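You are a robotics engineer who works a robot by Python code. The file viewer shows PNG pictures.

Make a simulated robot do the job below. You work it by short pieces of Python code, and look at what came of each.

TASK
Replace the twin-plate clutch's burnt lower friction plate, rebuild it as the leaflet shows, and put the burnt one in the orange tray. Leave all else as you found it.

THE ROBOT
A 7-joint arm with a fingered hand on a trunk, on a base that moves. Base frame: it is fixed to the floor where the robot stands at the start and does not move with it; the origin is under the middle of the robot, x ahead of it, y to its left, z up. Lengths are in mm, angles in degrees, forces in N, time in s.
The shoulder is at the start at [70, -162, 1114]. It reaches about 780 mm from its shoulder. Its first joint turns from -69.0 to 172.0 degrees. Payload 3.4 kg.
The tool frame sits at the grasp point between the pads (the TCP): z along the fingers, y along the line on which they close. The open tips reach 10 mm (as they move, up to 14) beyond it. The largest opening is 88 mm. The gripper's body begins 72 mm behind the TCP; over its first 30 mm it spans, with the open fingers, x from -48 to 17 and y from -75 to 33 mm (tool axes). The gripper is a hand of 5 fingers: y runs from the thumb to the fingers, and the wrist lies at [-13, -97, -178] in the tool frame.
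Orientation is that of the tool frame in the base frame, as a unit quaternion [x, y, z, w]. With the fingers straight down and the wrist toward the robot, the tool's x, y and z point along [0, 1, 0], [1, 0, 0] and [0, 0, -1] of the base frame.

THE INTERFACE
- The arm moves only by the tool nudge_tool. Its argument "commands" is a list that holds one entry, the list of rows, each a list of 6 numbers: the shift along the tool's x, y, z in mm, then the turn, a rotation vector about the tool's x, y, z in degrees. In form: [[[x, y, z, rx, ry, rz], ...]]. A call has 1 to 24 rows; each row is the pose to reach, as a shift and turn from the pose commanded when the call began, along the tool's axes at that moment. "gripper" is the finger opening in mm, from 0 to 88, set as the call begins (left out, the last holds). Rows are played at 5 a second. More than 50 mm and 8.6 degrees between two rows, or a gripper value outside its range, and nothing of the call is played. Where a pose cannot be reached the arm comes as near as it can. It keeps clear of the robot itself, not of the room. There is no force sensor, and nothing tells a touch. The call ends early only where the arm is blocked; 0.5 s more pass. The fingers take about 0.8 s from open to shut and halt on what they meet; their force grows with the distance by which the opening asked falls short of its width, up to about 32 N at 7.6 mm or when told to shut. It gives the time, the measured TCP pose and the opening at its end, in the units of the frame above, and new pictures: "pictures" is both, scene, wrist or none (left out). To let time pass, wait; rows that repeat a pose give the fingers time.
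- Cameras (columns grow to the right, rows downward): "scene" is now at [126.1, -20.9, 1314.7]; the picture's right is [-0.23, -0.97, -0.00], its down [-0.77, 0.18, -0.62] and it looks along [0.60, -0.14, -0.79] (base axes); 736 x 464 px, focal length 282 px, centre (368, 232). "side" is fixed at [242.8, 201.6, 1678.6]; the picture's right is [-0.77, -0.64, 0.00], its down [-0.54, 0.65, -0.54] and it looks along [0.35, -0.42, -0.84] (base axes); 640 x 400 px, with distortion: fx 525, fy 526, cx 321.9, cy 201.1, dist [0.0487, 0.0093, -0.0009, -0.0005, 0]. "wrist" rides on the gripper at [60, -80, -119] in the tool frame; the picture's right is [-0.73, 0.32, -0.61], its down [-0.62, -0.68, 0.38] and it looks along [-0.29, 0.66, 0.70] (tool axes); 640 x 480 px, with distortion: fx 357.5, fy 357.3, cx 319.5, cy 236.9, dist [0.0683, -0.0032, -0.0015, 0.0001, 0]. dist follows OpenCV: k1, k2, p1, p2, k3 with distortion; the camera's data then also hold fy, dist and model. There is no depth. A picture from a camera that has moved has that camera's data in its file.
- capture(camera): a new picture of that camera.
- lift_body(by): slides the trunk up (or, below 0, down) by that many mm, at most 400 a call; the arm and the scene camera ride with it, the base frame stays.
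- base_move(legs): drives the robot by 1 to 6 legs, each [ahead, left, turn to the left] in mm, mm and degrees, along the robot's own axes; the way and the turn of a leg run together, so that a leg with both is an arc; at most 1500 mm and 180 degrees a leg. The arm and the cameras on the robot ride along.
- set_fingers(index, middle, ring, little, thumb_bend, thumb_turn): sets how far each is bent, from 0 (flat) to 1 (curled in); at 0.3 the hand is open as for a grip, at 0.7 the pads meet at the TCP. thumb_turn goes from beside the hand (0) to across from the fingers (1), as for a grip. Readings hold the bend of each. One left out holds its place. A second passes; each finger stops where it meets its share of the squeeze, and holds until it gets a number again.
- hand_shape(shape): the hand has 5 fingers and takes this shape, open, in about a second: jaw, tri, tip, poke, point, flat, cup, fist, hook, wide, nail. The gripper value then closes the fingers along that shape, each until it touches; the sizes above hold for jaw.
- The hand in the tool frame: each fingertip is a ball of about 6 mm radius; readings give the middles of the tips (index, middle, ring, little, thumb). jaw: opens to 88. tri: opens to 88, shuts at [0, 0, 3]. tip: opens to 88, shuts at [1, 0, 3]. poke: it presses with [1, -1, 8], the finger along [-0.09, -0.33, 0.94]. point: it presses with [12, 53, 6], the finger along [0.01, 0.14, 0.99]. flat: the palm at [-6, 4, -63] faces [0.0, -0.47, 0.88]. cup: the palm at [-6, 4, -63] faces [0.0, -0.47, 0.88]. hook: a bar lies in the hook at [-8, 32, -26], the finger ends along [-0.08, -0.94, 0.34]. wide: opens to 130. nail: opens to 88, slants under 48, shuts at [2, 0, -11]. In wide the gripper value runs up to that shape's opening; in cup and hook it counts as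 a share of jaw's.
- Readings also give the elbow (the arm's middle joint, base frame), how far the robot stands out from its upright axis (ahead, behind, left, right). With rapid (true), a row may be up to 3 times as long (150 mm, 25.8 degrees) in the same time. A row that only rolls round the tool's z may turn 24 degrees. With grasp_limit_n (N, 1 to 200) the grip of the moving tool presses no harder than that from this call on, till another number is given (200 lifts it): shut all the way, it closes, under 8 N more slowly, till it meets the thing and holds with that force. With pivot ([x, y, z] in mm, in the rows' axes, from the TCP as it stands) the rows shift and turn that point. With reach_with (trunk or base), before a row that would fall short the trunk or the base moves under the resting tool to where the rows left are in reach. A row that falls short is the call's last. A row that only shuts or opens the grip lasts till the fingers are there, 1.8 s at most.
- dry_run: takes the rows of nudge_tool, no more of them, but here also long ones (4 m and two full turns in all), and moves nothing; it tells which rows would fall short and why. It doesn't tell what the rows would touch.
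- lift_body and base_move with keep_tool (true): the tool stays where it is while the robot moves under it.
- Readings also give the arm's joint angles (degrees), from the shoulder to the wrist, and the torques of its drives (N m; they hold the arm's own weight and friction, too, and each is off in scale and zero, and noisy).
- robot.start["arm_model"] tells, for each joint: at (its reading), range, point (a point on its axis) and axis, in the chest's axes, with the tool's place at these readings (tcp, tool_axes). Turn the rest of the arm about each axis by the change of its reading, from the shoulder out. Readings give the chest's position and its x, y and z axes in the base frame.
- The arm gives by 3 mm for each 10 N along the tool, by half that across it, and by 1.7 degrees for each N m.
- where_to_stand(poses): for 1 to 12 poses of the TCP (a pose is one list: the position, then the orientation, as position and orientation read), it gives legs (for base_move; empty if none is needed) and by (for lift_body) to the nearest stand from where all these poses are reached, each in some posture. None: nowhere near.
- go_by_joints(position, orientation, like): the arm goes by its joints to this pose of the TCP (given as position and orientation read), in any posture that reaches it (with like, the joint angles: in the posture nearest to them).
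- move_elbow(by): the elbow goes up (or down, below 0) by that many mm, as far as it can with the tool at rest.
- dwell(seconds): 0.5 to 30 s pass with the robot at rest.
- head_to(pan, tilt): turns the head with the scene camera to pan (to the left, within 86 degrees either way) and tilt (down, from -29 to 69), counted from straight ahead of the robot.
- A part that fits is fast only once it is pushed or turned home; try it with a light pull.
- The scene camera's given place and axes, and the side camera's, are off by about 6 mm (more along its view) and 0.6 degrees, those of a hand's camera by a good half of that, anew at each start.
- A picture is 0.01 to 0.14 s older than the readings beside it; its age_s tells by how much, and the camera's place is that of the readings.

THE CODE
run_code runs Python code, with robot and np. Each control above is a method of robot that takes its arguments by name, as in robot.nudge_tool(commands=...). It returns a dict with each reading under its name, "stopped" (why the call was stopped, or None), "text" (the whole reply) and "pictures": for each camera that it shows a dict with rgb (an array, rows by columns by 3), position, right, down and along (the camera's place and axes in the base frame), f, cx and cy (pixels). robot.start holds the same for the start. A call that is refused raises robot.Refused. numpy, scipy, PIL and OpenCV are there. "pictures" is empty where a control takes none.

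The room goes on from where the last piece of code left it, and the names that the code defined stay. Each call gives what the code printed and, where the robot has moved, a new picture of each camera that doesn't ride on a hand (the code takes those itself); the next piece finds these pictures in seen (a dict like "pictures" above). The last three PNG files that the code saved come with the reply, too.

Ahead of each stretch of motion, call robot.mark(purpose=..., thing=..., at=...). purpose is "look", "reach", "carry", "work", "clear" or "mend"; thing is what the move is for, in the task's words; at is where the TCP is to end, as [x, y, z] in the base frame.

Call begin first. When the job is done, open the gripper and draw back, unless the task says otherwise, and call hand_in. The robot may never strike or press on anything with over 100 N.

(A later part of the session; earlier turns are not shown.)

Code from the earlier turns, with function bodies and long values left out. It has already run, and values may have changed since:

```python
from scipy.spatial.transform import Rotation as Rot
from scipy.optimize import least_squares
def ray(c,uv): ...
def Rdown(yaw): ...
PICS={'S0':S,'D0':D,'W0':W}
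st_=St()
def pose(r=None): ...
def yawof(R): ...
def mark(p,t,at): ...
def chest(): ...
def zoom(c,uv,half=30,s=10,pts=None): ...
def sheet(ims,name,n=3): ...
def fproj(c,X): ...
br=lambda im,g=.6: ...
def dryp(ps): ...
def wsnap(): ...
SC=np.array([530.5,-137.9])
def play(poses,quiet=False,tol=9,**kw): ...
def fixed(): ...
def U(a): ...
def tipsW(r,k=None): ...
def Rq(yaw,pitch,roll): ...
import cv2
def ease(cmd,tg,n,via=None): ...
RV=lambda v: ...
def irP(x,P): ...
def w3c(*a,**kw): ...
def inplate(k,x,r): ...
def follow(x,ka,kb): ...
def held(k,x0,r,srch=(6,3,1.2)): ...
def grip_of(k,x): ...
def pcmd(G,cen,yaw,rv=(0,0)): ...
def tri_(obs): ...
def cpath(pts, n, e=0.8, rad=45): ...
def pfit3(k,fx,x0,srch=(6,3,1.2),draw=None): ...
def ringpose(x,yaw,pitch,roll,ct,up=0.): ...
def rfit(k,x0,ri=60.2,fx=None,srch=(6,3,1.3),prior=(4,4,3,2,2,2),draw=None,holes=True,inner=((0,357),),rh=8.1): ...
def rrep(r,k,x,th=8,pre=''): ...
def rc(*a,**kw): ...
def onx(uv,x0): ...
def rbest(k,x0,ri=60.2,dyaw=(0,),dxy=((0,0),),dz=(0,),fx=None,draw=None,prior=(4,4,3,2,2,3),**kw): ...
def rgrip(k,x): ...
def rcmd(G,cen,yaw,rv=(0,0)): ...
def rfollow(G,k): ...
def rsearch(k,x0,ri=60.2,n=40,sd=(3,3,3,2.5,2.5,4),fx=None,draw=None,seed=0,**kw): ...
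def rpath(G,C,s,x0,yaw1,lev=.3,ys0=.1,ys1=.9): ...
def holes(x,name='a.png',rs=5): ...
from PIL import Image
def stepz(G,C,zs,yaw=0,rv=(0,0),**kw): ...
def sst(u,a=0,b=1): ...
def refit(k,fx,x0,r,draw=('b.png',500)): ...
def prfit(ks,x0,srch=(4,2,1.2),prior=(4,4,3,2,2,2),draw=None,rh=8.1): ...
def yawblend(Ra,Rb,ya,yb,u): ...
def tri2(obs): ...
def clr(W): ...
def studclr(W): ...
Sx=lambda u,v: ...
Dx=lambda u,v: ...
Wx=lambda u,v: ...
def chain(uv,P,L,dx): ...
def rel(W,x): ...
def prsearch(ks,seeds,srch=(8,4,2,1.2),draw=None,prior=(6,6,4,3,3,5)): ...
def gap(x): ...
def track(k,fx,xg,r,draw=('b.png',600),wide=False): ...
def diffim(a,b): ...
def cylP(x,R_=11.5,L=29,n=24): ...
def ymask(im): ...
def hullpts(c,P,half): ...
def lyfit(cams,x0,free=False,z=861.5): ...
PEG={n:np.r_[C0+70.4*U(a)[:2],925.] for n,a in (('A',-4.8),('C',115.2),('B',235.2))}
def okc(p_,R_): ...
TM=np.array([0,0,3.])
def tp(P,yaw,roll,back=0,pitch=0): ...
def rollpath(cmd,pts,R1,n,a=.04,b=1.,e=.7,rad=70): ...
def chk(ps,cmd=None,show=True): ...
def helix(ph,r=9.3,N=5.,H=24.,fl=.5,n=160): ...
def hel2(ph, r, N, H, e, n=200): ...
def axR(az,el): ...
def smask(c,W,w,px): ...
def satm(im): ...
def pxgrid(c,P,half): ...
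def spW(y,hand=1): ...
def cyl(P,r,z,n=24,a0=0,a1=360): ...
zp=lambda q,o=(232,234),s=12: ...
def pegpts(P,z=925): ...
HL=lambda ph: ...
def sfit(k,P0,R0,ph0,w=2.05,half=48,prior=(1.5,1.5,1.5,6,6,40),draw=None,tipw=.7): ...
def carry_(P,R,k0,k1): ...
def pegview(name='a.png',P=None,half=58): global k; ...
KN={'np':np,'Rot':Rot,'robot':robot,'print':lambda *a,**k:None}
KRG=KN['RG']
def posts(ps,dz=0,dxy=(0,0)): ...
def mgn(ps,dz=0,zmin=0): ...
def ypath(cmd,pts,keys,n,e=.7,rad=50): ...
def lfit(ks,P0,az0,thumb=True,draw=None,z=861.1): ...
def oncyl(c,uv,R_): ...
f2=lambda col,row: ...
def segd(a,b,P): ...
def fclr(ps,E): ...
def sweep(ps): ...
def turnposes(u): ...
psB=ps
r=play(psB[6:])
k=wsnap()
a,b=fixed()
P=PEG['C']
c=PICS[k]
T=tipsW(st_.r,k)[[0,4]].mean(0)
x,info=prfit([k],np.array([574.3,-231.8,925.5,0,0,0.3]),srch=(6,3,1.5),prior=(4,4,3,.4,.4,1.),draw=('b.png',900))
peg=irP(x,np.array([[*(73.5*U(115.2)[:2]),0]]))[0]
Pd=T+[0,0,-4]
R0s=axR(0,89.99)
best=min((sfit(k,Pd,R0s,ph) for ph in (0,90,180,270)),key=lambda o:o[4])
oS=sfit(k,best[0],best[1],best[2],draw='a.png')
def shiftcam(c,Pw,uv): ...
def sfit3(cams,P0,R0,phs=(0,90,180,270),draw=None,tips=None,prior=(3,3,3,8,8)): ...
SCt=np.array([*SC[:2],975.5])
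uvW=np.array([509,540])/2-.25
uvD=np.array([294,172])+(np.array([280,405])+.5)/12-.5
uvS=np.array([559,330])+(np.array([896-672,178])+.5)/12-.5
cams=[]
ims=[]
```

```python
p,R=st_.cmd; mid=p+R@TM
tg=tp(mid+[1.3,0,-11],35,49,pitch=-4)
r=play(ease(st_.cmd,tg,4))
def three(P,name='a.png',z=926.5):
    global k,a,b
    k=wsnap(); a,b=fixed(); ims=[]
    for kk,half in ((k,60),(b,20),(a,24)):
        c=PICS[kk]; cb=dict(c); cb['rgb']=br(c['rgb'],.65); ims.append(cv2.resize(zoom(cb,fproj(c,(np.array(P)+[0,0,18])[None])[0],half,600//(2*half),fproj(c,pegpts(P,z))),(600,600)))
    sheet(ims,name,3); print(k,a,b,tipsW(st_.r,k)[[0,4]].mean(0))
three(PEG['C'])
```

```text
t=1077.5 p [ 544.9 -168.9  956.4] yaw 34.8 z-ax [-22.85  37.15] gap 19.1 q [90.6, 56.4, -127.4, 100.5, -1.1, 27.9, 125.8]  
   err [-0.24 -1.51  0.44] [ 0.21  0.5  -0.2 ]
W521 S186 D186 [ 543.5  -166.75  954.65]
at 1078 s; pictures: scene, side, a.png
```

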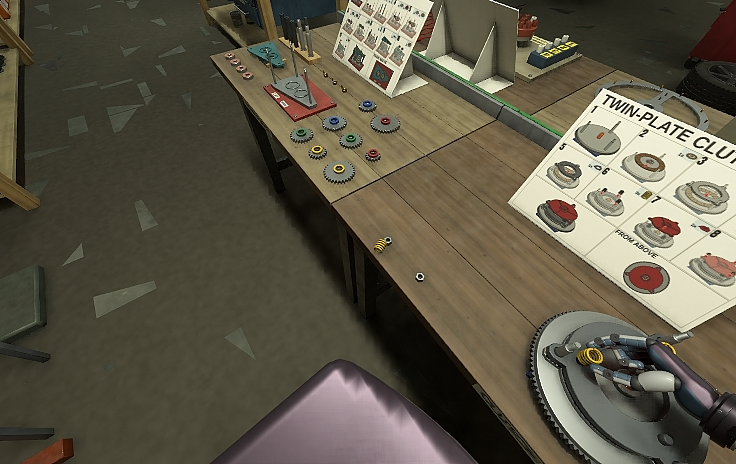

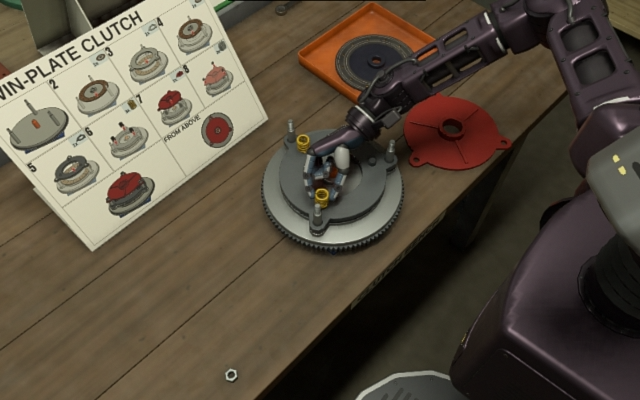

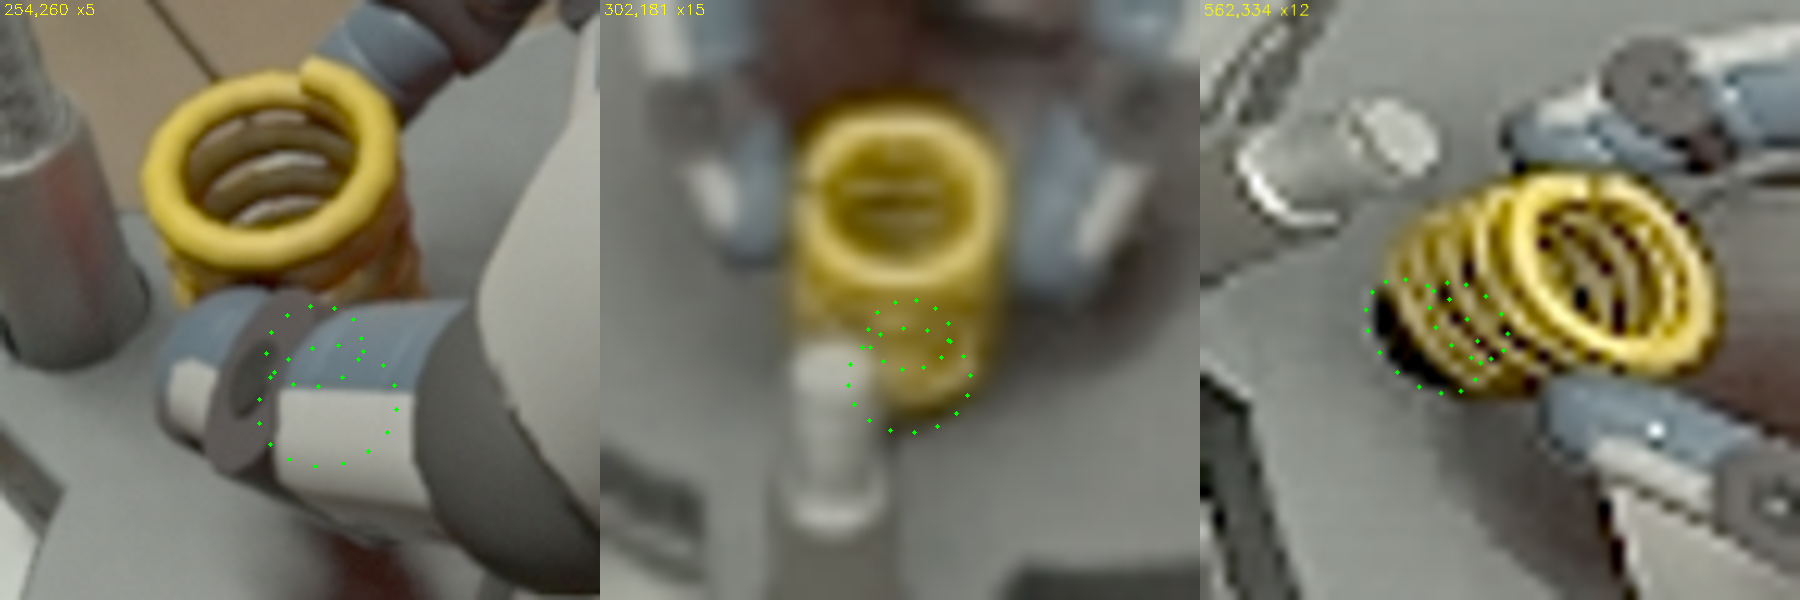

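```python
p,R=st_.cmd
r=play([(p+[-.6,-.5,-dz],R) for dz in (2.5,5.5,8.5,10.5)]); print(r['fingertips'])
three(PEG['C'])
```

```text
t=1078.7 p [ 545.6 -169.6  944.8] yaw 34.8 z-ax [-22.85  37.15] gap 20.0 q [88.2, 56.1, -126.3, 99.3, -0.7, 28.0, 124.2]  
   err [ 1.06 -1.71 -0.66] [ 0.21  0.5  -0.2 ]
[[0.1, 16.0, 3.0], [-6.6, -1.7, -48.2], [-20.7, -3.4, -53.3], [-31.5, -6.1, -57.4], [1.4, -15.1, 1.9]]
W522 S187 D187 [ 542.95 -165.7   945.95]
at 1079 s; pictures: scene, side, a.png
```

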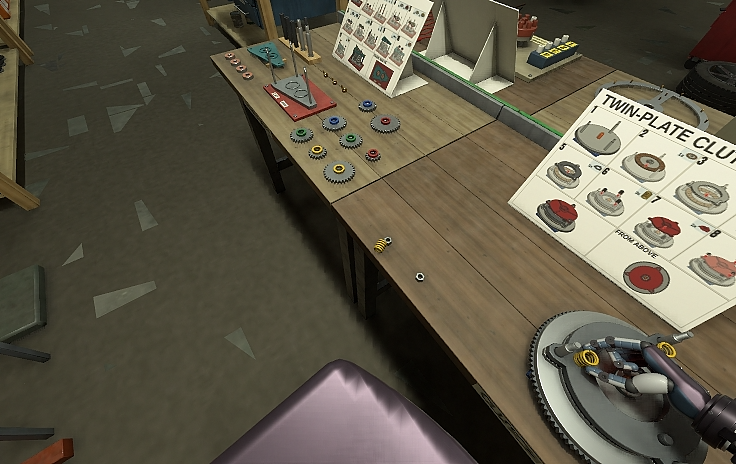

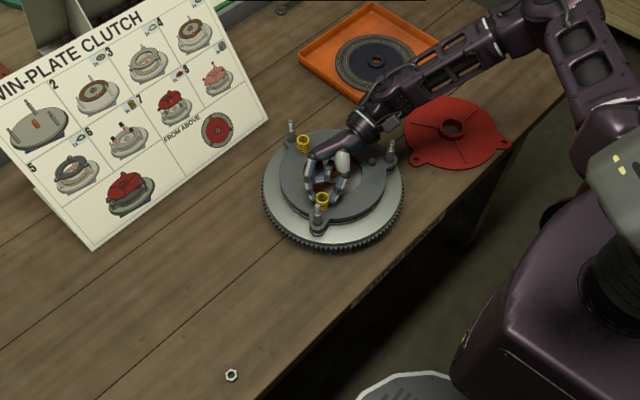

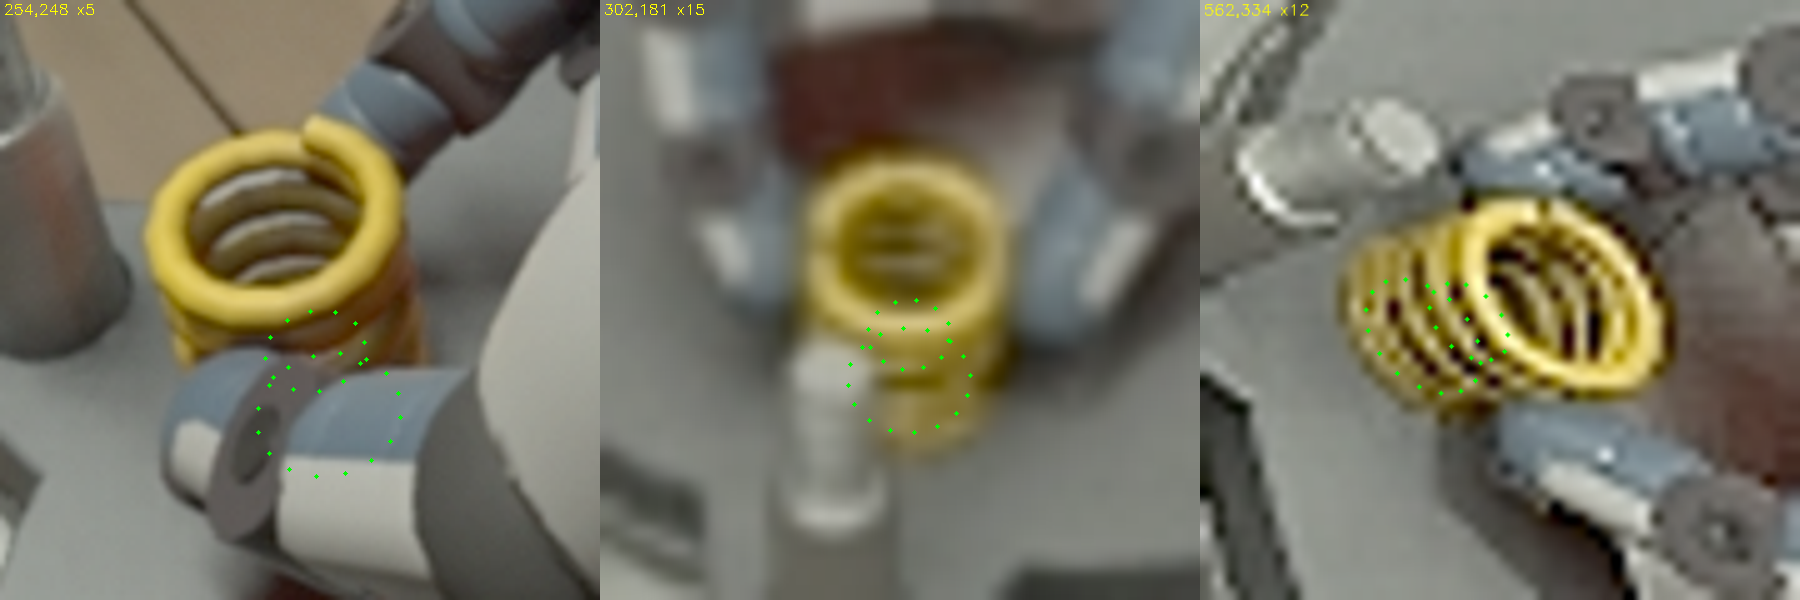

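```python
p,R=st_.cmd
mark('clear','second spring',p+[0,0,50])
r=play([(p+[0,0,-.7],R)]*2,gripper=38)
three(PEG['C'])
S2=np.array([469,237.5,861.1]); p0=st_.cmd[0]
tg=tp(S2+[0,0,26],104,-57)
ps=ypath(st_.cmd,[p0+[0,0,75],[520,40,1010],tg[0]+[0,-15,45],tg[0]],[(0,35,49),(.08,35,49),(.35,55,12),(.65,85,-30),(.95,104,-57),(1,104,-57)],24,e=.6,rad=60)
ps[0]=(ps[0][0],R); ps[1]=(ps[1][0],R); ps[2]=(ps[2][0],Rq(35,-3,48))
print(chk(ps)); print(dryp(ps))
```

```text
t=1080.0 p [ 545.  -169.5  943.6] yaw 34.8 z-ax [-22.85  37.15] gap 38.3 q [88.1, 56.0, -126.3, 99.3, -0.7, 27.9, 124.1]  
   err [ 0.46 -1.61 -1.16] [ 0.21  0.5  -0.2 ]
W523 S188 D188 [ 542.7 -167.8  943.7]
[ 545. -168.  955.] 10 0.0 cam [ 501. -260. 1072.] stud 23 zmin 952
[ 545. -168.  968.] 13 0.0 cam [ 501. -260. 1085.] stud 23 zmin 965
[ 544. -165.  983.] 15 1.4 cam [ 501. -254. 1103.] stud 22 zmin 981
[ 543. -157.  999.] 18 3.0 cam [ 506. -243. 1123.] stud 26 zmin 997
[ 542. -142. 1011.] 20 3.9 cam [ 503. -223. 1138.] stud 28 zmin 1009
[ 539. -121. 1017.] 22 6.7 cam [ 496. -194. 1147.] stud 29 zmin 1014
[ 536.  -98. 1016.] 23 8.9 cam [ 486. -161. 1149.] stud 35 zmin 1014
[ 533.  -74. 1015.] 25 10.1 cam [ 473. -127. 1148.] stud 48 zmin 1012
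[ 530.  -48. 1014.] 26 9.7 cam [ 459.  -95. 1144.] stud 67 zmin 1011
[ 527.  -22. 1013.] 27 8.9 cam [ 445.  -66. 1137.] stud 90 zmin 1010
[ 524.    5. 1011.] 27 9.7 cam [ 431.  -39. 1128.] stud 113 zmin 1008
[ 519.   32. 1007.] 27 10.0 cam [ 417.  -17. 1113.] stud 137 zmin 1004
[ 514.   58. 1000.] 27 9.7 cam [ 404.    2. 1095.] stud 161 zmin 997
[507.  83. 992.] 27 8.9 cam [ 392.   19. 1074.] stud 185 zmin 989
[501. 106. 982.] 27 7.5 cam [ 382.   35. 1053.] stud 208 zmin 980
[494. 129. 973.] 26 7.4 cam [ 374.   49. 1031.] stud 231 zmin 970
[487. 151. 963.] 25 7.2 cam [ 368.   62. 1009.] stud 254 zmin 961
[481. 172. 955.] 23 6.4 cam [365.  75. 989.] stud 275 zmin 953
[476. 191. 946.] 22 5.0 cam [362.  88. 971.] stud 295 zmin 944
[471. 208. 935.] 20 3.4 cam [360. 101. 954.] stud 312 zmin 934
[469. 220. 923.] 18 1.8 cam [359. 111. 938.] stud 325 zmin 921
[467. 228. 910.] 15 0.4 cam [358. 119. 924.] stud 333 zmin 908
[467. 234. 898.] 13 0.0 cam [357. 124. 913.] stud 339 zmin 897
[467. 237. 889.] 10 0.0 cam [357. 127. 903.] stud 342 zmin 887
[27.3 10.1]
would fall short: row 10, 11, 12, 15 (row 10: joint 3, 7 at its end (1 is at the shoulder); short by 27.0 mm and 9.0 degrees; another posture of the arm reaches the last pose; with reach_with the robot looks for a place from which the rows are in reach)
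fingertips at the last pose, as now bent (base frame): [[463.0, 262.0, 889.0], [439.0, 227.0, 919.0], [440.0, 224.0, 935.0], [442.0, 224.0, 946.0], [474.0, 213.0, 890.0]]
at 1080 s; pictures: scene, side, a.png
```

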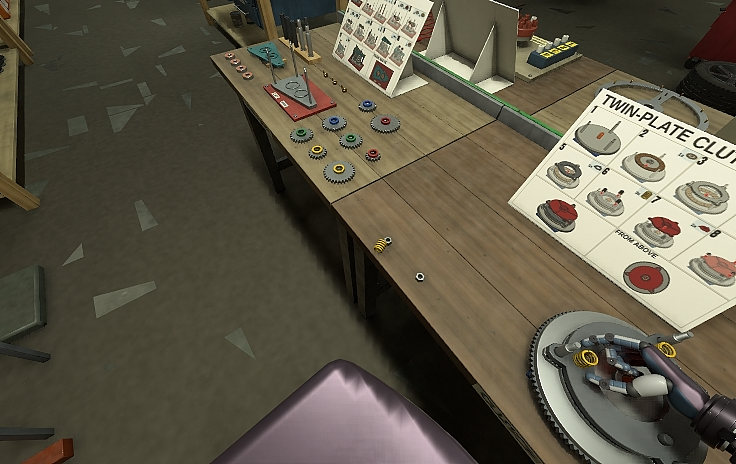

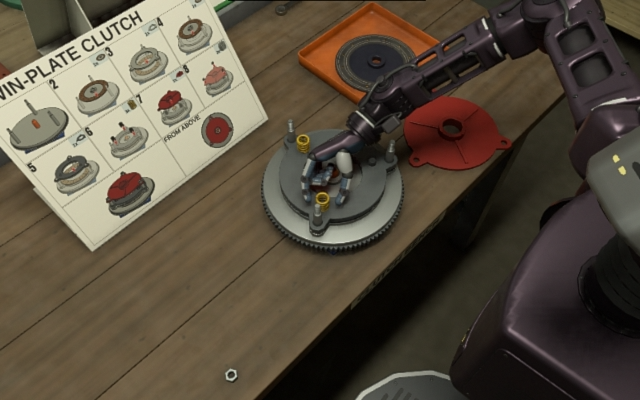

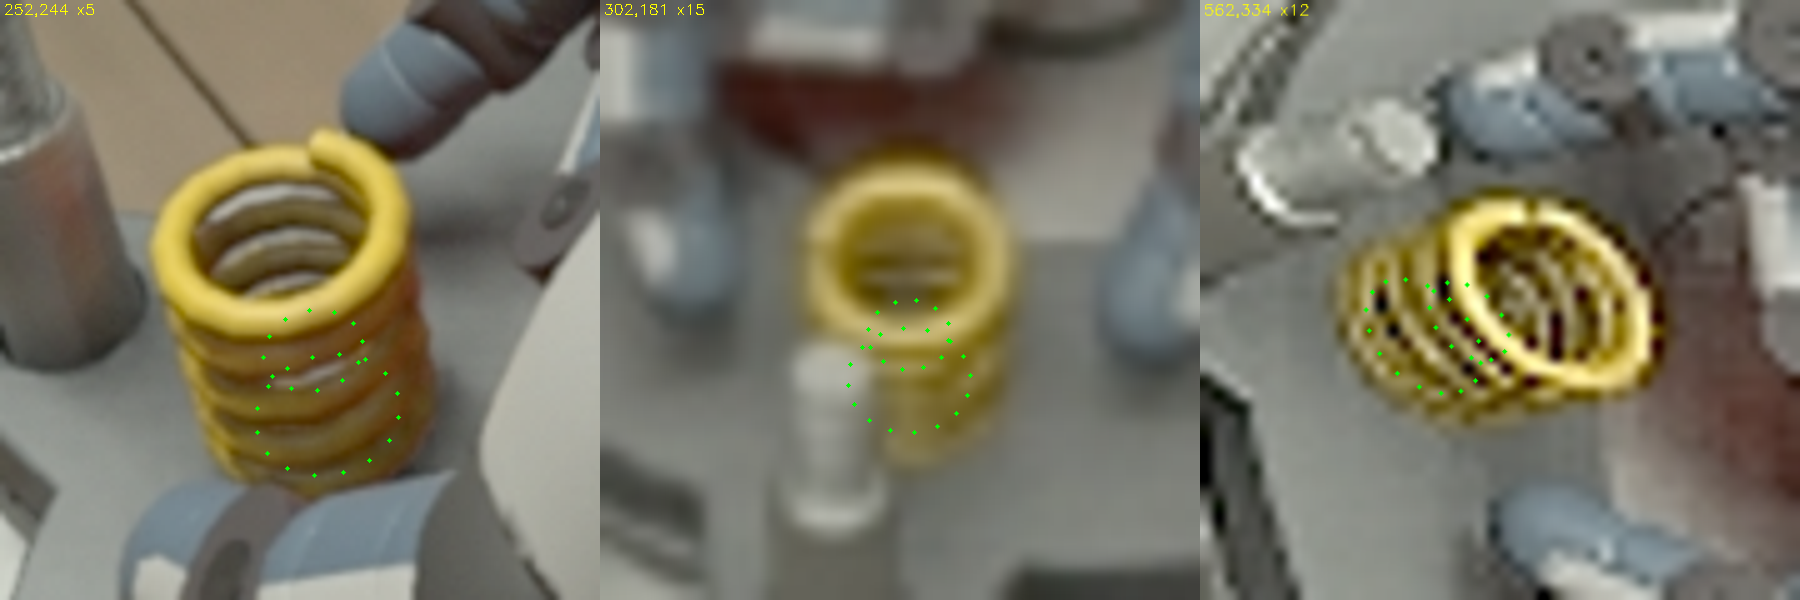

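```python
def ypath2(cmd,pts,keys,n,e=.6,rad=60):
    """keys: (u,yaw,roll,pitch); rows spaced by the larger of way and turn"""
    from scipy.interpolate import PchipInterpolator as PI
    P,s=cpath([cmd[0]]+list(pts),400,e=0,rad=rad); P=np.vstack([cmd[0],P]); s=np.r_[0,s]; K_=np.array([tuple(k_)+(0,)*(4-len(k_)) for k_ in keys],float); F=PI(K_[:,0],K_[:,1:])(s)
    RR=Rot.from_matrix([Rq(f[0],f[2],f[1]) for f in F]); cost=np.r_[0,np.cumsum(np.hypot(np.linalg.norm(np.diff(P,axis=0),axis=1)/45,np.degrees((RR[1:]*RR[:-1].inv()).magnitude())/8))]
    t=np.linspace(0,1,n+1)[1:]; u=np.interp((e*t*t*(3-2*t)+(1-e)*t)*cost[-1],cost,np.arange(len(s)))
    return [(np.array([np.interp(x,np.arange(len(s)),P[:,i]) for i in range(3)]),Rq(*[np.interp(x,np.arange(len(s)),F[:,i]) for i in (0,2,1)])) for x in u]
cands={}
for name,via,keys in (('a',[560,30,1010],[(.3,67,23),(.55,100,-12)]),('b',[590,20,1010],[(.3,67,23),(.55,105,-12)]),('c',[540,30,1000],[(.3,70,25),(.55,100,-5)]),('d',[590,30,990],[(.3,60,20),(.55,95,-15)])):
    ps=ypath2(st_.cmd,[p0+[0,0,70],via,tg[0]+[10,-15,45],tg[0]],[(0,35,49,-4),(.07,35,49,-4)]+keys+[(.95,104,-57),(1,104,-57)],24,e=.45)
    print(name,chk(ps,show=False),dryp(ps).split('fingertips')[0]); cands[name]=ps
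```

```text
a [26.9  8. ] would fall short: row 21, 22, 23, 24 (row 21: joint 5, 7 at its end (1 is at the shoulder); short by 25.0 mm and 5.0 degrees; another posture of the arm reaches the last pose; with reach_with the robot looks for a place from which the rows are in reach)

b [27.7  8.4] would fall short: row 21, 22, 23, 24 (row 21: joint 5, 7 at its end (1 is at the shoulder); short by 24.0 mm and 5.0 degrees; another posture of the arm reaches the last pose; with reach_with the robot looks for a place from which the rows are in reach)

c [26.6  7.9] would fall short: row 21, 22, 23, 24 (row 21: joint 5, 7 at its end (1 is at the shoulder); short by 22.0 mm and 6.0 degrees; another posture of the arm reaches the last pose; with reach_with the robot looks for a place from which the rows are in reach)

d [26.8  7.9] would fall short: row 20, 21, 22, 23, 24 (row 20: joint 5, 7 at its end (1 is at the shoulder); short by 8.0 mm and 2.0 degrees; another posture of the arm reaches the last pose; with reach_with the robot looks for a place from which the rows are in reach)
at 1080 s; pictures: scene, side
```

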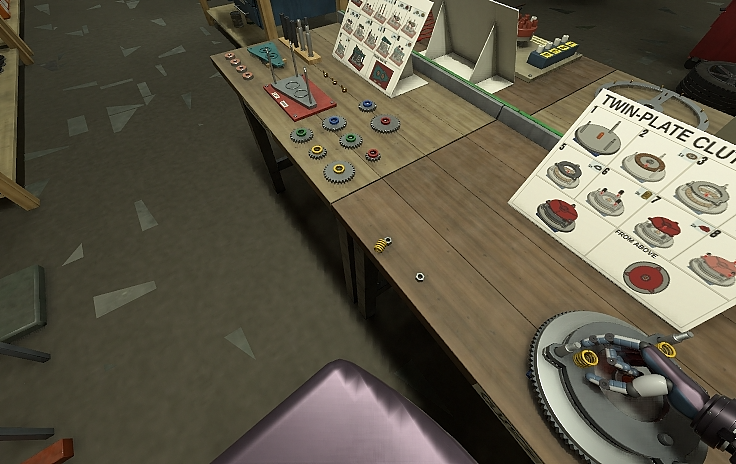

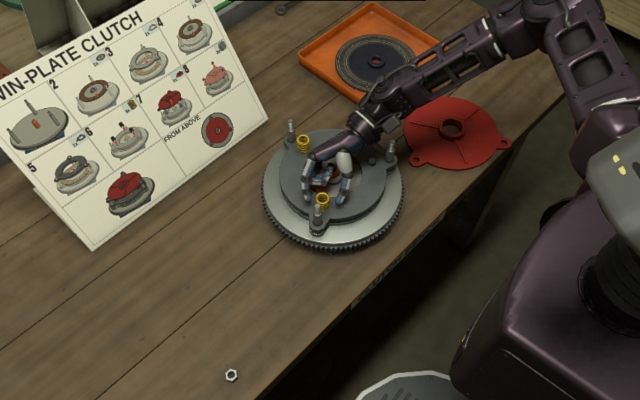

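```python
def bestq(ps,near=None,br=-1):
    ch=chest(); Q,E=KN['allik'](ps[0]-ch,ps[1],np.arange(0,360,3.)); mg=np.minimum(Q-KRG[:,0],KRG[:,1]-Q).min(1); m=(Q[:,5]*br>0)&(Q[:,2]<0)
    Q,mg=Q[m],mg[m]; return Q[mg.argmax()] if near is None else Q[np.linalg.norm(Q-near,axis=1).argmin()]
def jsim(qa,qb,n=12):
    ch=chest(); out=[]
    for u in np.linspace(0,1,n+1):
        q=qa+(qb-qa)*u; p_,R_,J,pp=KN['fk'](q,True); p_=p_+ch; out.append((p_,R_))
        e=Rot.from_matrix(Rdown(yawof(R_)).T@R_).as_euler('XYZ',degrees=True)
        print(np.round(p_),'yaw %.0f pitch %.0f roll %.0f'%(yawof(R_),e[0],e[1]),'cam',np.round(p_+R_@[60,-80,-119]),'elbow',np.round(pp[3]+ch),'fclr %.0f'%fclr((p_,R_),pp[3]+ch))
    return out
up=(p0+[0,0,62],R); qa=bestq(up,np.array(st_.r['joint angles']),1)
hov=tp(S2+[0,0,45],104,-57); qb=bestq(hov); print(np.round(qa),np.round(qb)); js=jsim(qa,qb)
qb2=bestq(hov,qb+[25,0,-25,0,0,0,0]); print(np.round(qb2))
```

```text
[ 101.   59. -131.  106.   -5.   28.  134.] [ 38.  -9. -90.  94. -10. -55. -14.]
[ 545. -168. 1007.] yaw 35 pitch -4 roll 49 cam [ 501. -260. 1124.] elbow [ 368. -483. 1247.] fclr 140
[ 557. -140.  978.] yaw 42 pitch -10 roll 38 cam [ 499. -228. 1092.] elbow [ 393. -464. 1234.] fclr 123
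[ 565. -108.  951.] yaw 50 pitch -16 roll 28 cam [ 494. -196. 1058.] elbow [ 416. -442. 1217.] fclr 115
[570. -72. 927.] yaw 59 pitch -20 roll 16 cam [ 488. -162. 1023.] elbow [ 434. -418. 1196.] fclr 118
[571. -34. 906.] yaw 68 pitch -22 roll 5 cam [ 481. -128.  990.] elbow [ 447. -392. 1172.] fclr 80
[568.   6. 890.] yaw 77 pitch -23 roll -6 cam [471. -93. 960.] elbow [ 456. -364. 1146.] fclr 44
[561.  47. 878.] yaw 85 pitch -23 roll -17 cam [460. -56. 935.] elbow [ 459. -335. 1119.] fclr 47
[550.  87. 872.] yaw 92 pitch -21 roll -27 cam [446. -20. 916.] elbow [ 456. -305. 1092.] fclr 68
[536. 125. 872.] yaw 97 pitch -19 roll -36 cam [430.  16. 904.] elbow [ 448. -275. 1066.] fclr 88
[520. 160. 876.] yaw 101 pitch -15 roll -44 cam [413.  49. 898.] elbow [ 435. -244. 1042.] fclr 106
[503. 190. 883.] yaw 103 pitch -11 roll -50 cam [395.  79. 900.] elbow [ 418. -213. 1021.] fclr 123
[485. 216. 895.] yaw 104 pitch -6 roll -54 cam [376. 106. 908.] elbow [ 397. -182. 1004.] fclr 135
[467. 237. 908.] yaw 104 pitch 0 roll -57 cam [357. 127. 922.] elbow [ 373. -152.  992.] fclr 150
[  50.  -11. -102.   94.   -8.  -57.    3.]
at 1080 s; pictures: none, as the robot has not moved
```

```python
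cands={}
for name,via,keys in (('e',[575,30,1000],[(.3,60,16,-18),(.55,85,-17,-22),(.8,101,-44,-15)]),('f',[575,60,980],[(.3,70,20,-5),(.55,112,-20,0),(.75,122,-45,0)]),('g',[590,60,980],[(.3,70,20,-5),(.55,118,-25,0),(.72,130,-45,0)]),('h',[575,30,1000],[(.3,65,16,-22),(.55,95,-17,-30),(.8,108,-44,-20)]),('i',[560,60,990],[(.3,70,20,-12),(.55,105,-20,-15),(.78,115,-48,-10)])):
    ps=ypath2(st_.cmd,[p0+[0,0,70],via,tg[0]+[10,-15,45],tg[0]],[(0,35,49,-4),(.07,35,49,-4)]+keys+[(1,104,-57)],24,e=.3)
    print(name,chk(ps,show=False),dryp(ps).split('fingertips')[0][:140]); cands[name]=ps
```

```text
e [26.8  6.4] every row is in reach

f [32.6  8.2] every row is in reach

g [37.1  8.9] every row is in reach

h [27.9  6.7] every row is in reach

i [29.9  7.4] every row is in reach
at 1080 s; pictures: scene, side
```

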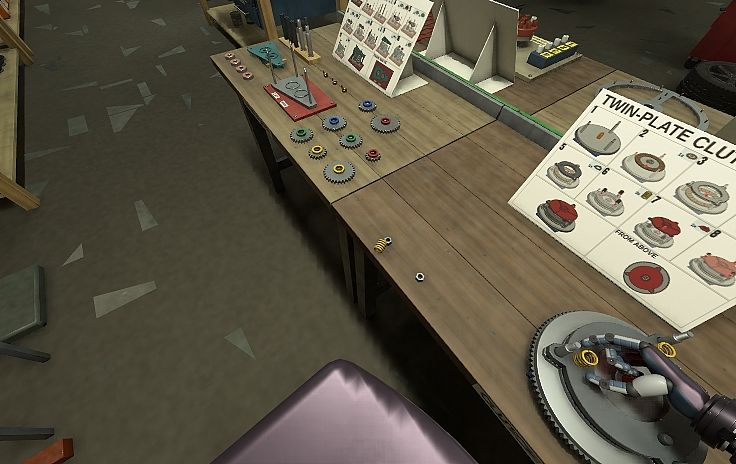

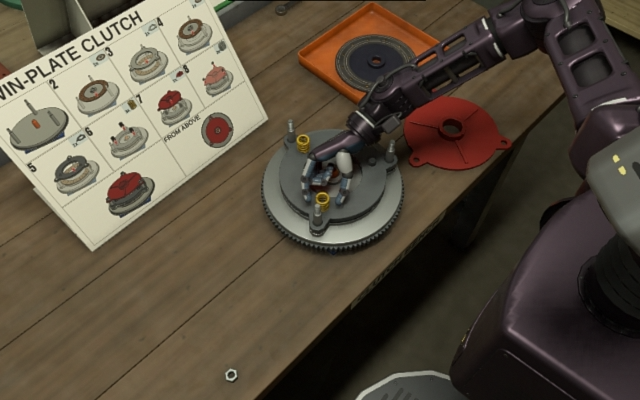

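```python
ps=cands['e']; print(chk(ps))
print([ (round(fclr(q_,np.array([430,-300,1050.])))) for q_ in ps[6:]])
mark('reach','third spring',tg[0]); r=play(ps); print(r['elbow'],r['fingertips'])
k=wsnap(); a,b=fixed(); c=PICS[k]; Image.fromarray(br(c['rgb'],.6)).resize((1280,960),Image.BICUBIC).rotate(90,expand=True).save('c.png'); print(k,a,b,tipsW(r,k)[[0,4]])
```

```text
[ 545. -166.  972.] 27 0.0 cam [ 501. -259. 1089.] stud 23 zmin 969
[ 546. -156.  995.] 26 1.8 cam [ 502. -248. 1113.] stud 23 zmin 992
[ 548. -143. 1006.] 17 4.7 cam [ 500. -232. 1123.] stud 20 zmin 1002
[ 551. -129. 1010.] 14 5.4 cam [ 497. -217. 1126.] stud 17 zmin 1005
[ 553. -116. 1011.] 14 5.8 cam [ 494. -203. 1125.] stud 17 zmin 1005
[ 555. -102. 1010.] 14 6.1 cam [ 490. -189. 1121.] stud 20 zmin 1003
[ 557.  -88. 1009.] 15 6.3 cam [ 486. -175. 1116.] stud 29 zmin 1001
[ 559.  -71. 1008.] 17 6.4 cam [ 482. -160. 1110.] stud 41 zmin 999
[ 563.  -51. 1006.] 21 6.2 cam [ 480. -140. 1103.] stud 59 zmin 996
[ 566.  -30. 1004.] 22 6.2 cam [ 479. -120. 1096.] stud 80 zmin 994
[ 568.   -8. 1002.] 22 6.3 cam [ 476. -100. 1087.] stud 101 zmin 992
[568.  15. 999.] 23 6.2 cam [ 472.  -80. 1076.] stud 122 zmin 988
[564.  38. 994.] 24 6.1 cam [ 466.  -60. 1063.] stud 144 zmin 983
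[557.  62. 988.] 25 5.9 cam [ 456.  -40. 1048.] stud 166 zmin 977
[547.  84. 981.] 25 5.8 cam [ 444.  -20. 1032.] stud 187 zmin 970
[537. 105. 974.] 25 5.7 cam [ 432.   -2. 1017.] stud 207 zmin 963
[526. 126. 967.] 25 5.5 cam [ 421.   17. 1002.] stud 227 zmin 957
[515. 147. 960.] 25 5.2 cam [409.  37. 988.] stud 249 zmin 950
[504. 168. 952.] 25 4.8 cam [398.  57. 975.] stud 271 zmin 944
[493. 190. 945.] 25 4.5 cam [386.  79. 963.] stud 293 zmin 937
[484. 208. 934.] 23 4.4 cam [375.  97. 949.] stud 311 zmin 928
[476. 221. 920.] 21 4.2 cam [368. 111. 934.] stud 326 zmin 916
[470. 231. 905.] 19 4.0 cam [362. 121. 918.] stud 335 zmin 902
[467. 237. 889.] 17 3.6 cam [357. 127. 903.] stud 342 zmin 887
[26.8  6.4]
[107, 107, 107, 107, 107, 107, 107, 107, 107, 107, 107, 107, 107, 107, 107, 107, 107, 107]
t=1085.9 p [466.5 238.5 889.8] yaw 103.7 z-ax [46.35 11.41] gap 38.1 q [70.7, -19.9, -124.0, 91.2, -4.8, -58.2, 36.9]  
   err [-0.06  1.61  1.07] [ 0.08  0.63 -0.32]
[448.9, -104.8, 1120.5] [[-0.2, 25.0, 3.0], [-6.9, -3.0, -40.0], [-20.4, -6.1, -46.8], [-31.2, -7.3, -51.3], [0.5, -25.5, 1.8]]
W524 S189 D189 [[461.3 261.6 889.2]
 [471.9 212.3 888.9]]
at 1086 s; pictures: scene, side, c.png
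```

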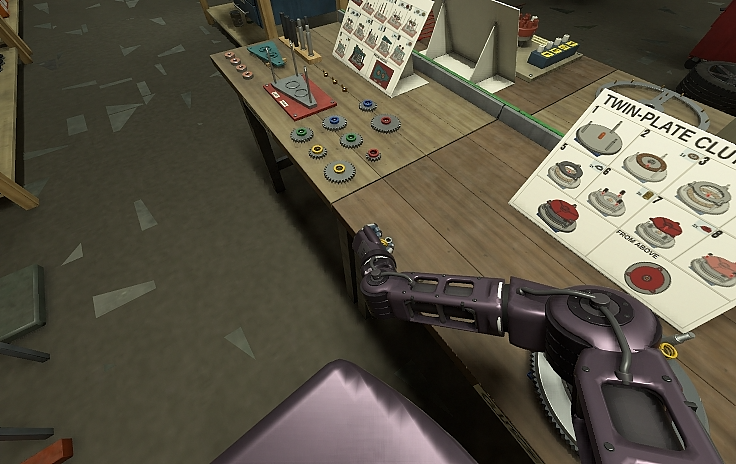

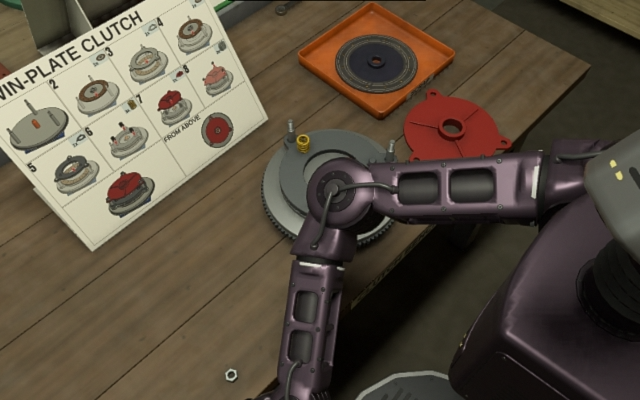

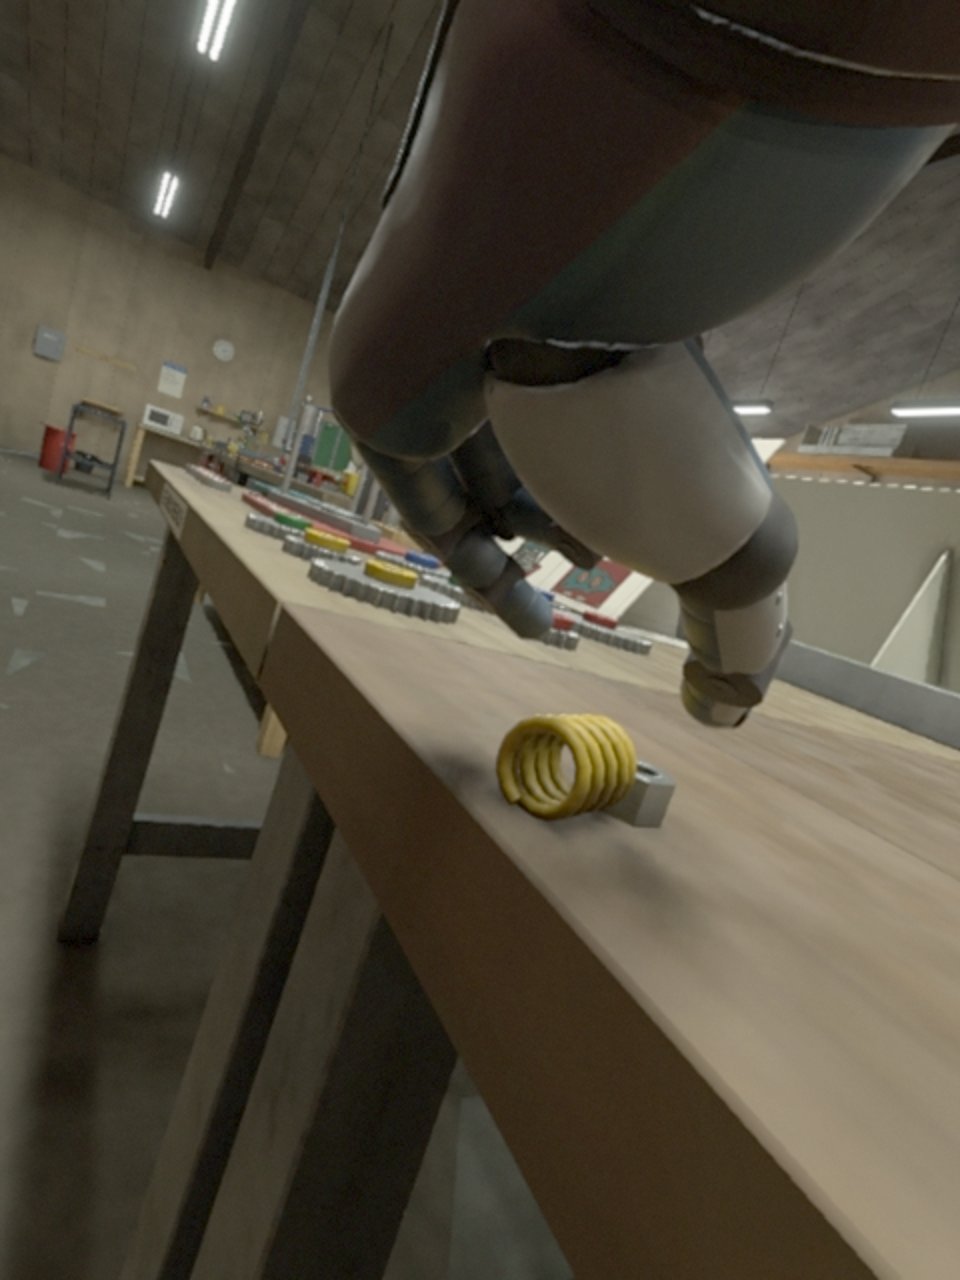

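```python
print(lfit([k],S2,14,draw='a.png')); print(lfit(['S185','W520'],S2,14,thumb=False)); print(lfit([k,'S185'],S2,14,draw='b.png'))
o=min((sfit(k,S2,axR(14,0),ph,prior=(3,3,3,3,6,60),tipw=1e3) for ph in (0,90,180,270)),key=lambda o:o[4]); print(o[0],np.degrees(np.arctan2(o[1][1,2],o[1][0,2])),o[1][2,2]*57.3,o[2],o[4])
```

```text
(array([465.9, 237. ,  21.3,   6.2]), [201, 210, 243, 232, 224, 210])
(array([467.6, 238.6,  20.2, 125. ]), [41, 41, 38, 40, 44, 43])
(array([466. , 237. ,  21.3,   6.4]), [219, 228, 261, 252, 243, 229])
[466.15 237.14 861.01] 21.312590019388455 -2.531872169893866 24.978538360424896 43.87384426067241
at 1086 s; pictures: a.png, b.png
```

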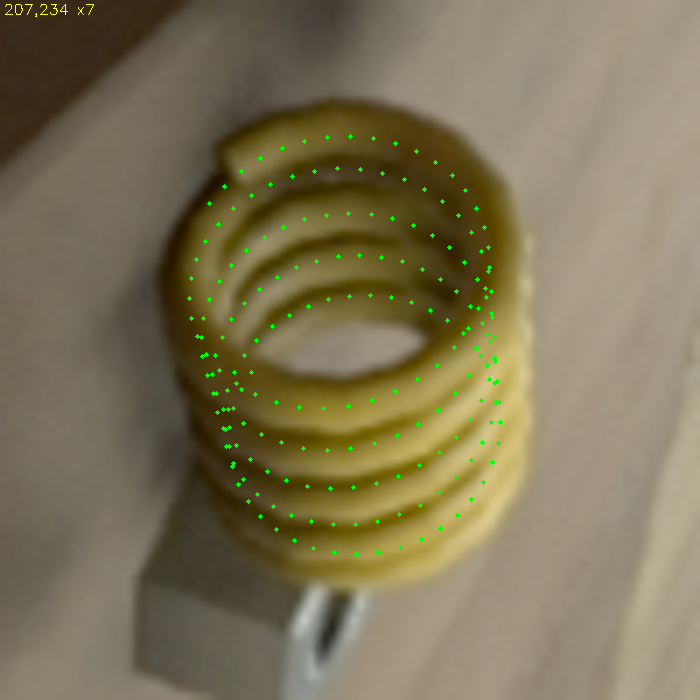

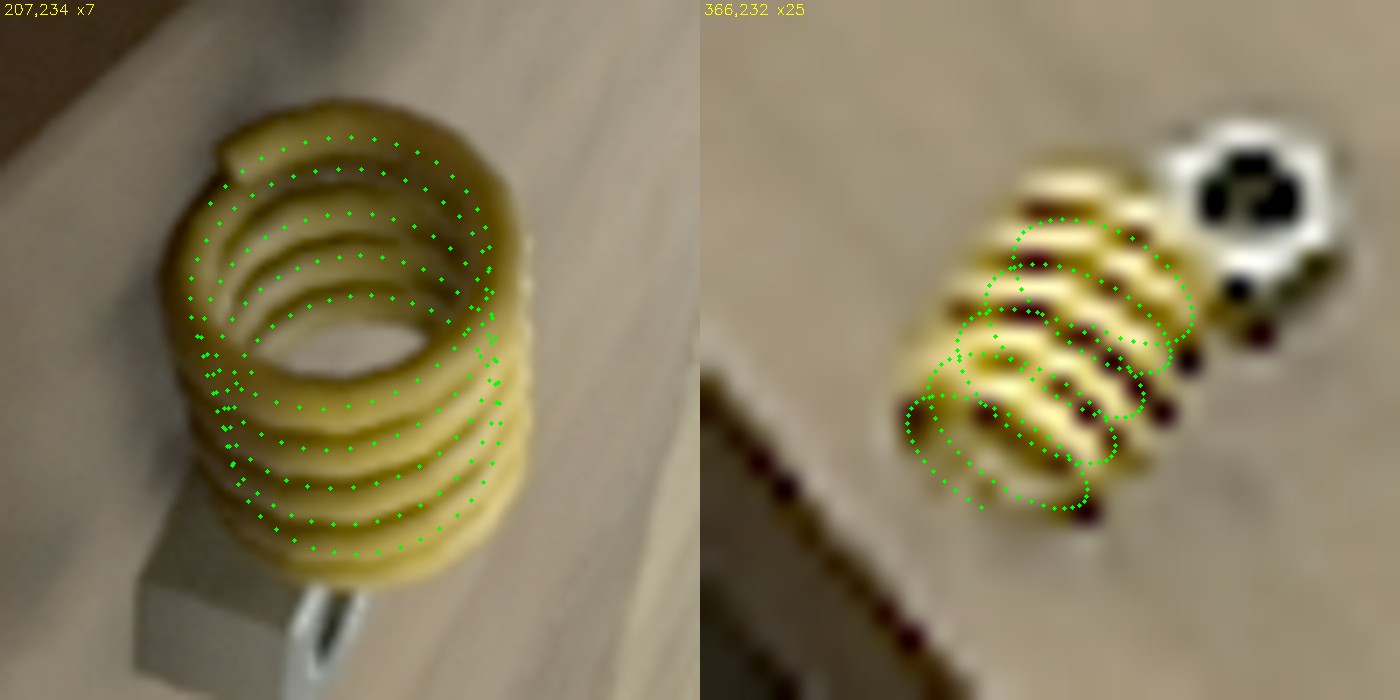

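```python
tg=tp([465.6,236.6,859.6],111,-57)
ps=ease(st_.cmd,tg,5); t=dryp(ps); print(t)
if t.startswith('every'):
    r=play(ps,gripper=35); k=wsnap(); print(k,tipsW(r,k)[[0,4]],tipsW(r,k)[[0,4]].mean(0),r['elbow'])
    o=min((sfit(k,np.array([466.5,237.5,861]),axR(21,0),ph,prior=(3,3,3,3,6,60),tipw=1e3) for ph in (0,30)),key=lambda o:o[4]); print(o[0],np.degrees(np.arctan2(o[1][1,2],o[1][0,2])),o[1][2,2]*57.3,o[2],o[4])
    c=PICS[k]; cb=dict(c); cb['rgb']=br(c['rgb'],.6); sheet([np.rot90(zoom(cb,(310,310),80,5))],'a.png',1)
```

```text
every row is in reach
fingertips at the last pose, as now bent (base frame): [[456.0, 260.0, 862.0], [436.0, 222.0, 891.0], [440.0, 220.0, 906.0], [441.0, 219.0, 918.0], [473.0, 213.0, 862.0]]
t=1087.2 p [463.1 236.3 863.6] yaw 110.7 z-ax [44.63 16.96] gap 36.4 q [62.9, -14.1, -120.7, 88.2, -11.8, -47.5, 28.4]  
   err [-0.15  0.6   2.37] [-0.08  0.57 -0.28]
W525 [[455.7 259.1 860.5]
 [473.  214.8 861. ]] [464.35 236.95 860.75] [440.7, -132.3, 1078.7]
[471.07 245.15 859.34] 23.43442803738062 -1.5560677321679566 -34.09623918286741 73.57486369499927
at 1087 s; pictures: scene, side, a.png
```

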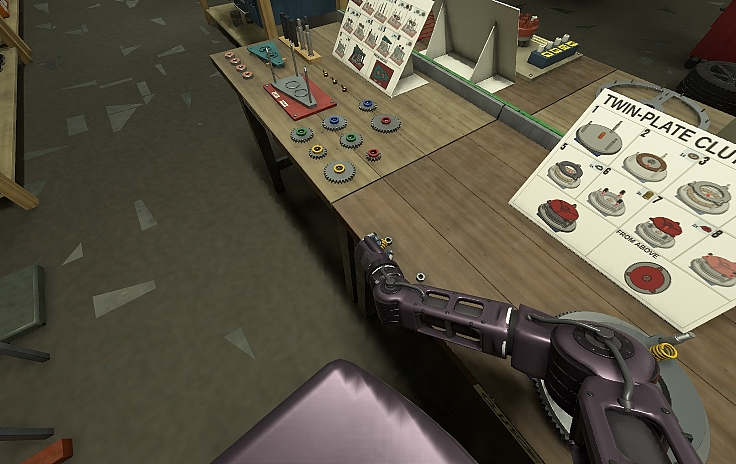

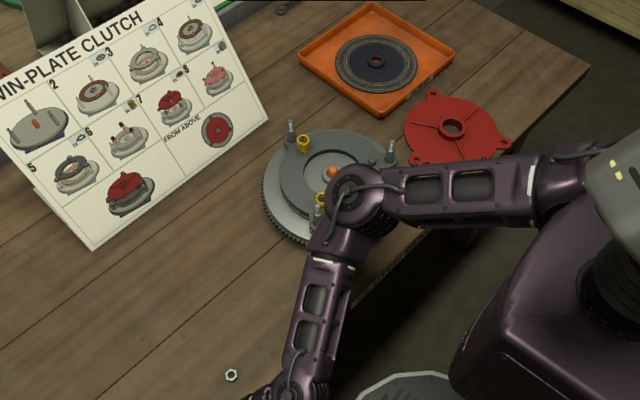

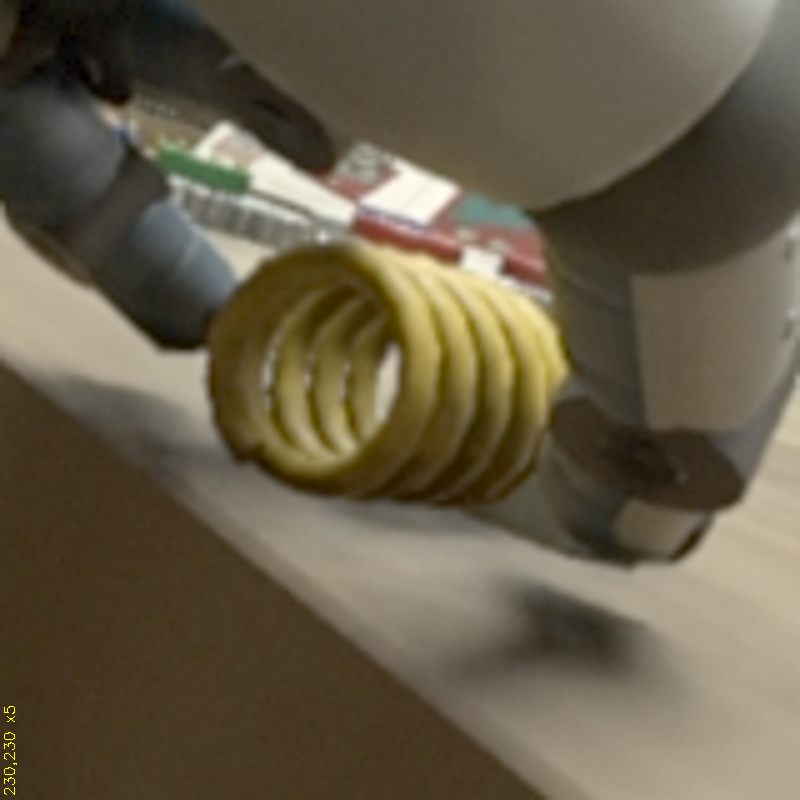

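```python
r=play([st_.cmd]*3,gripper=14,grasp_limit_n=10); print(r['fingertips'])
k=wsnap(); print(k,tipsW(r,k)[[0,4]]); c=PICS[k]; cb=dict(c); cb['rgb']=br(c['rgb'],.6); sheet([np.rot90(zoom(cb,(310,310),80,5))],'a.png',1)
for dz in (-80,-40,0,40,80):
  for ro in (28,32): print(dz,ro,' '.join(mgn(tp(PEG['B']+[0,0,19],y,ro),dz) for y in (80,85,90,95,100)))
sweep(tp(PEG['B']+[0,0,19],88,31))
```

```text
t=1089.0 p [463.4 236.3 863.4] yaw 110.7 z-ax [44.57 17.01] gap 18.0 q [62.9, -14.1, -120.7, 88.2, -11.8, -47.4, 28.6]  
   err [0.15 0.6  2.17] [ 0.05  0.7  -0.31]
[[-0.6, 14.0, 2.3], [-7.0, -3.2, -45.9], [-21.1, -5.8, -51.5], [-29.6, -6.6, -57.3], [-0.8, -15.8, 1.8]]
W526 [[459.7 250.3 861.5]
 [470.  222.4 861.7]]
-80 28   9(1204)   6(1212)   4(1219)   1(1217)    -     
-80 32   4(1196)   2(1204)    -         -         -     
-40 28  11(1219)   8(1226)   6(1233)   3(1231)   1(1237)
-40 32   7(1211)   4(1218)   2(1224)    -         -     
0 28  13(1232)  10(1238)   8(1245)   6(1250)   3(1248)
0 32   8(1223)   6(1230)   4(1235)   1(1247)    -     
40 28  14(1243)  12(1249)   9(1255)   7(1260)   5(1264)
40 32  10(1242)   7(1247)   5(1251)   3(1255)   1(1258)
80 28  14(1253)  12(1259)  10(1263)   8(1267)   6(1270)
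80 32  10(1251)   8(1255)   5(1258)   3(1260)   1(1262)
  1239 mg6 c183 | 1222 mg4 c182 | 1205 mg1 c181
at 1089 s; pictures: scene, side, a.png
```

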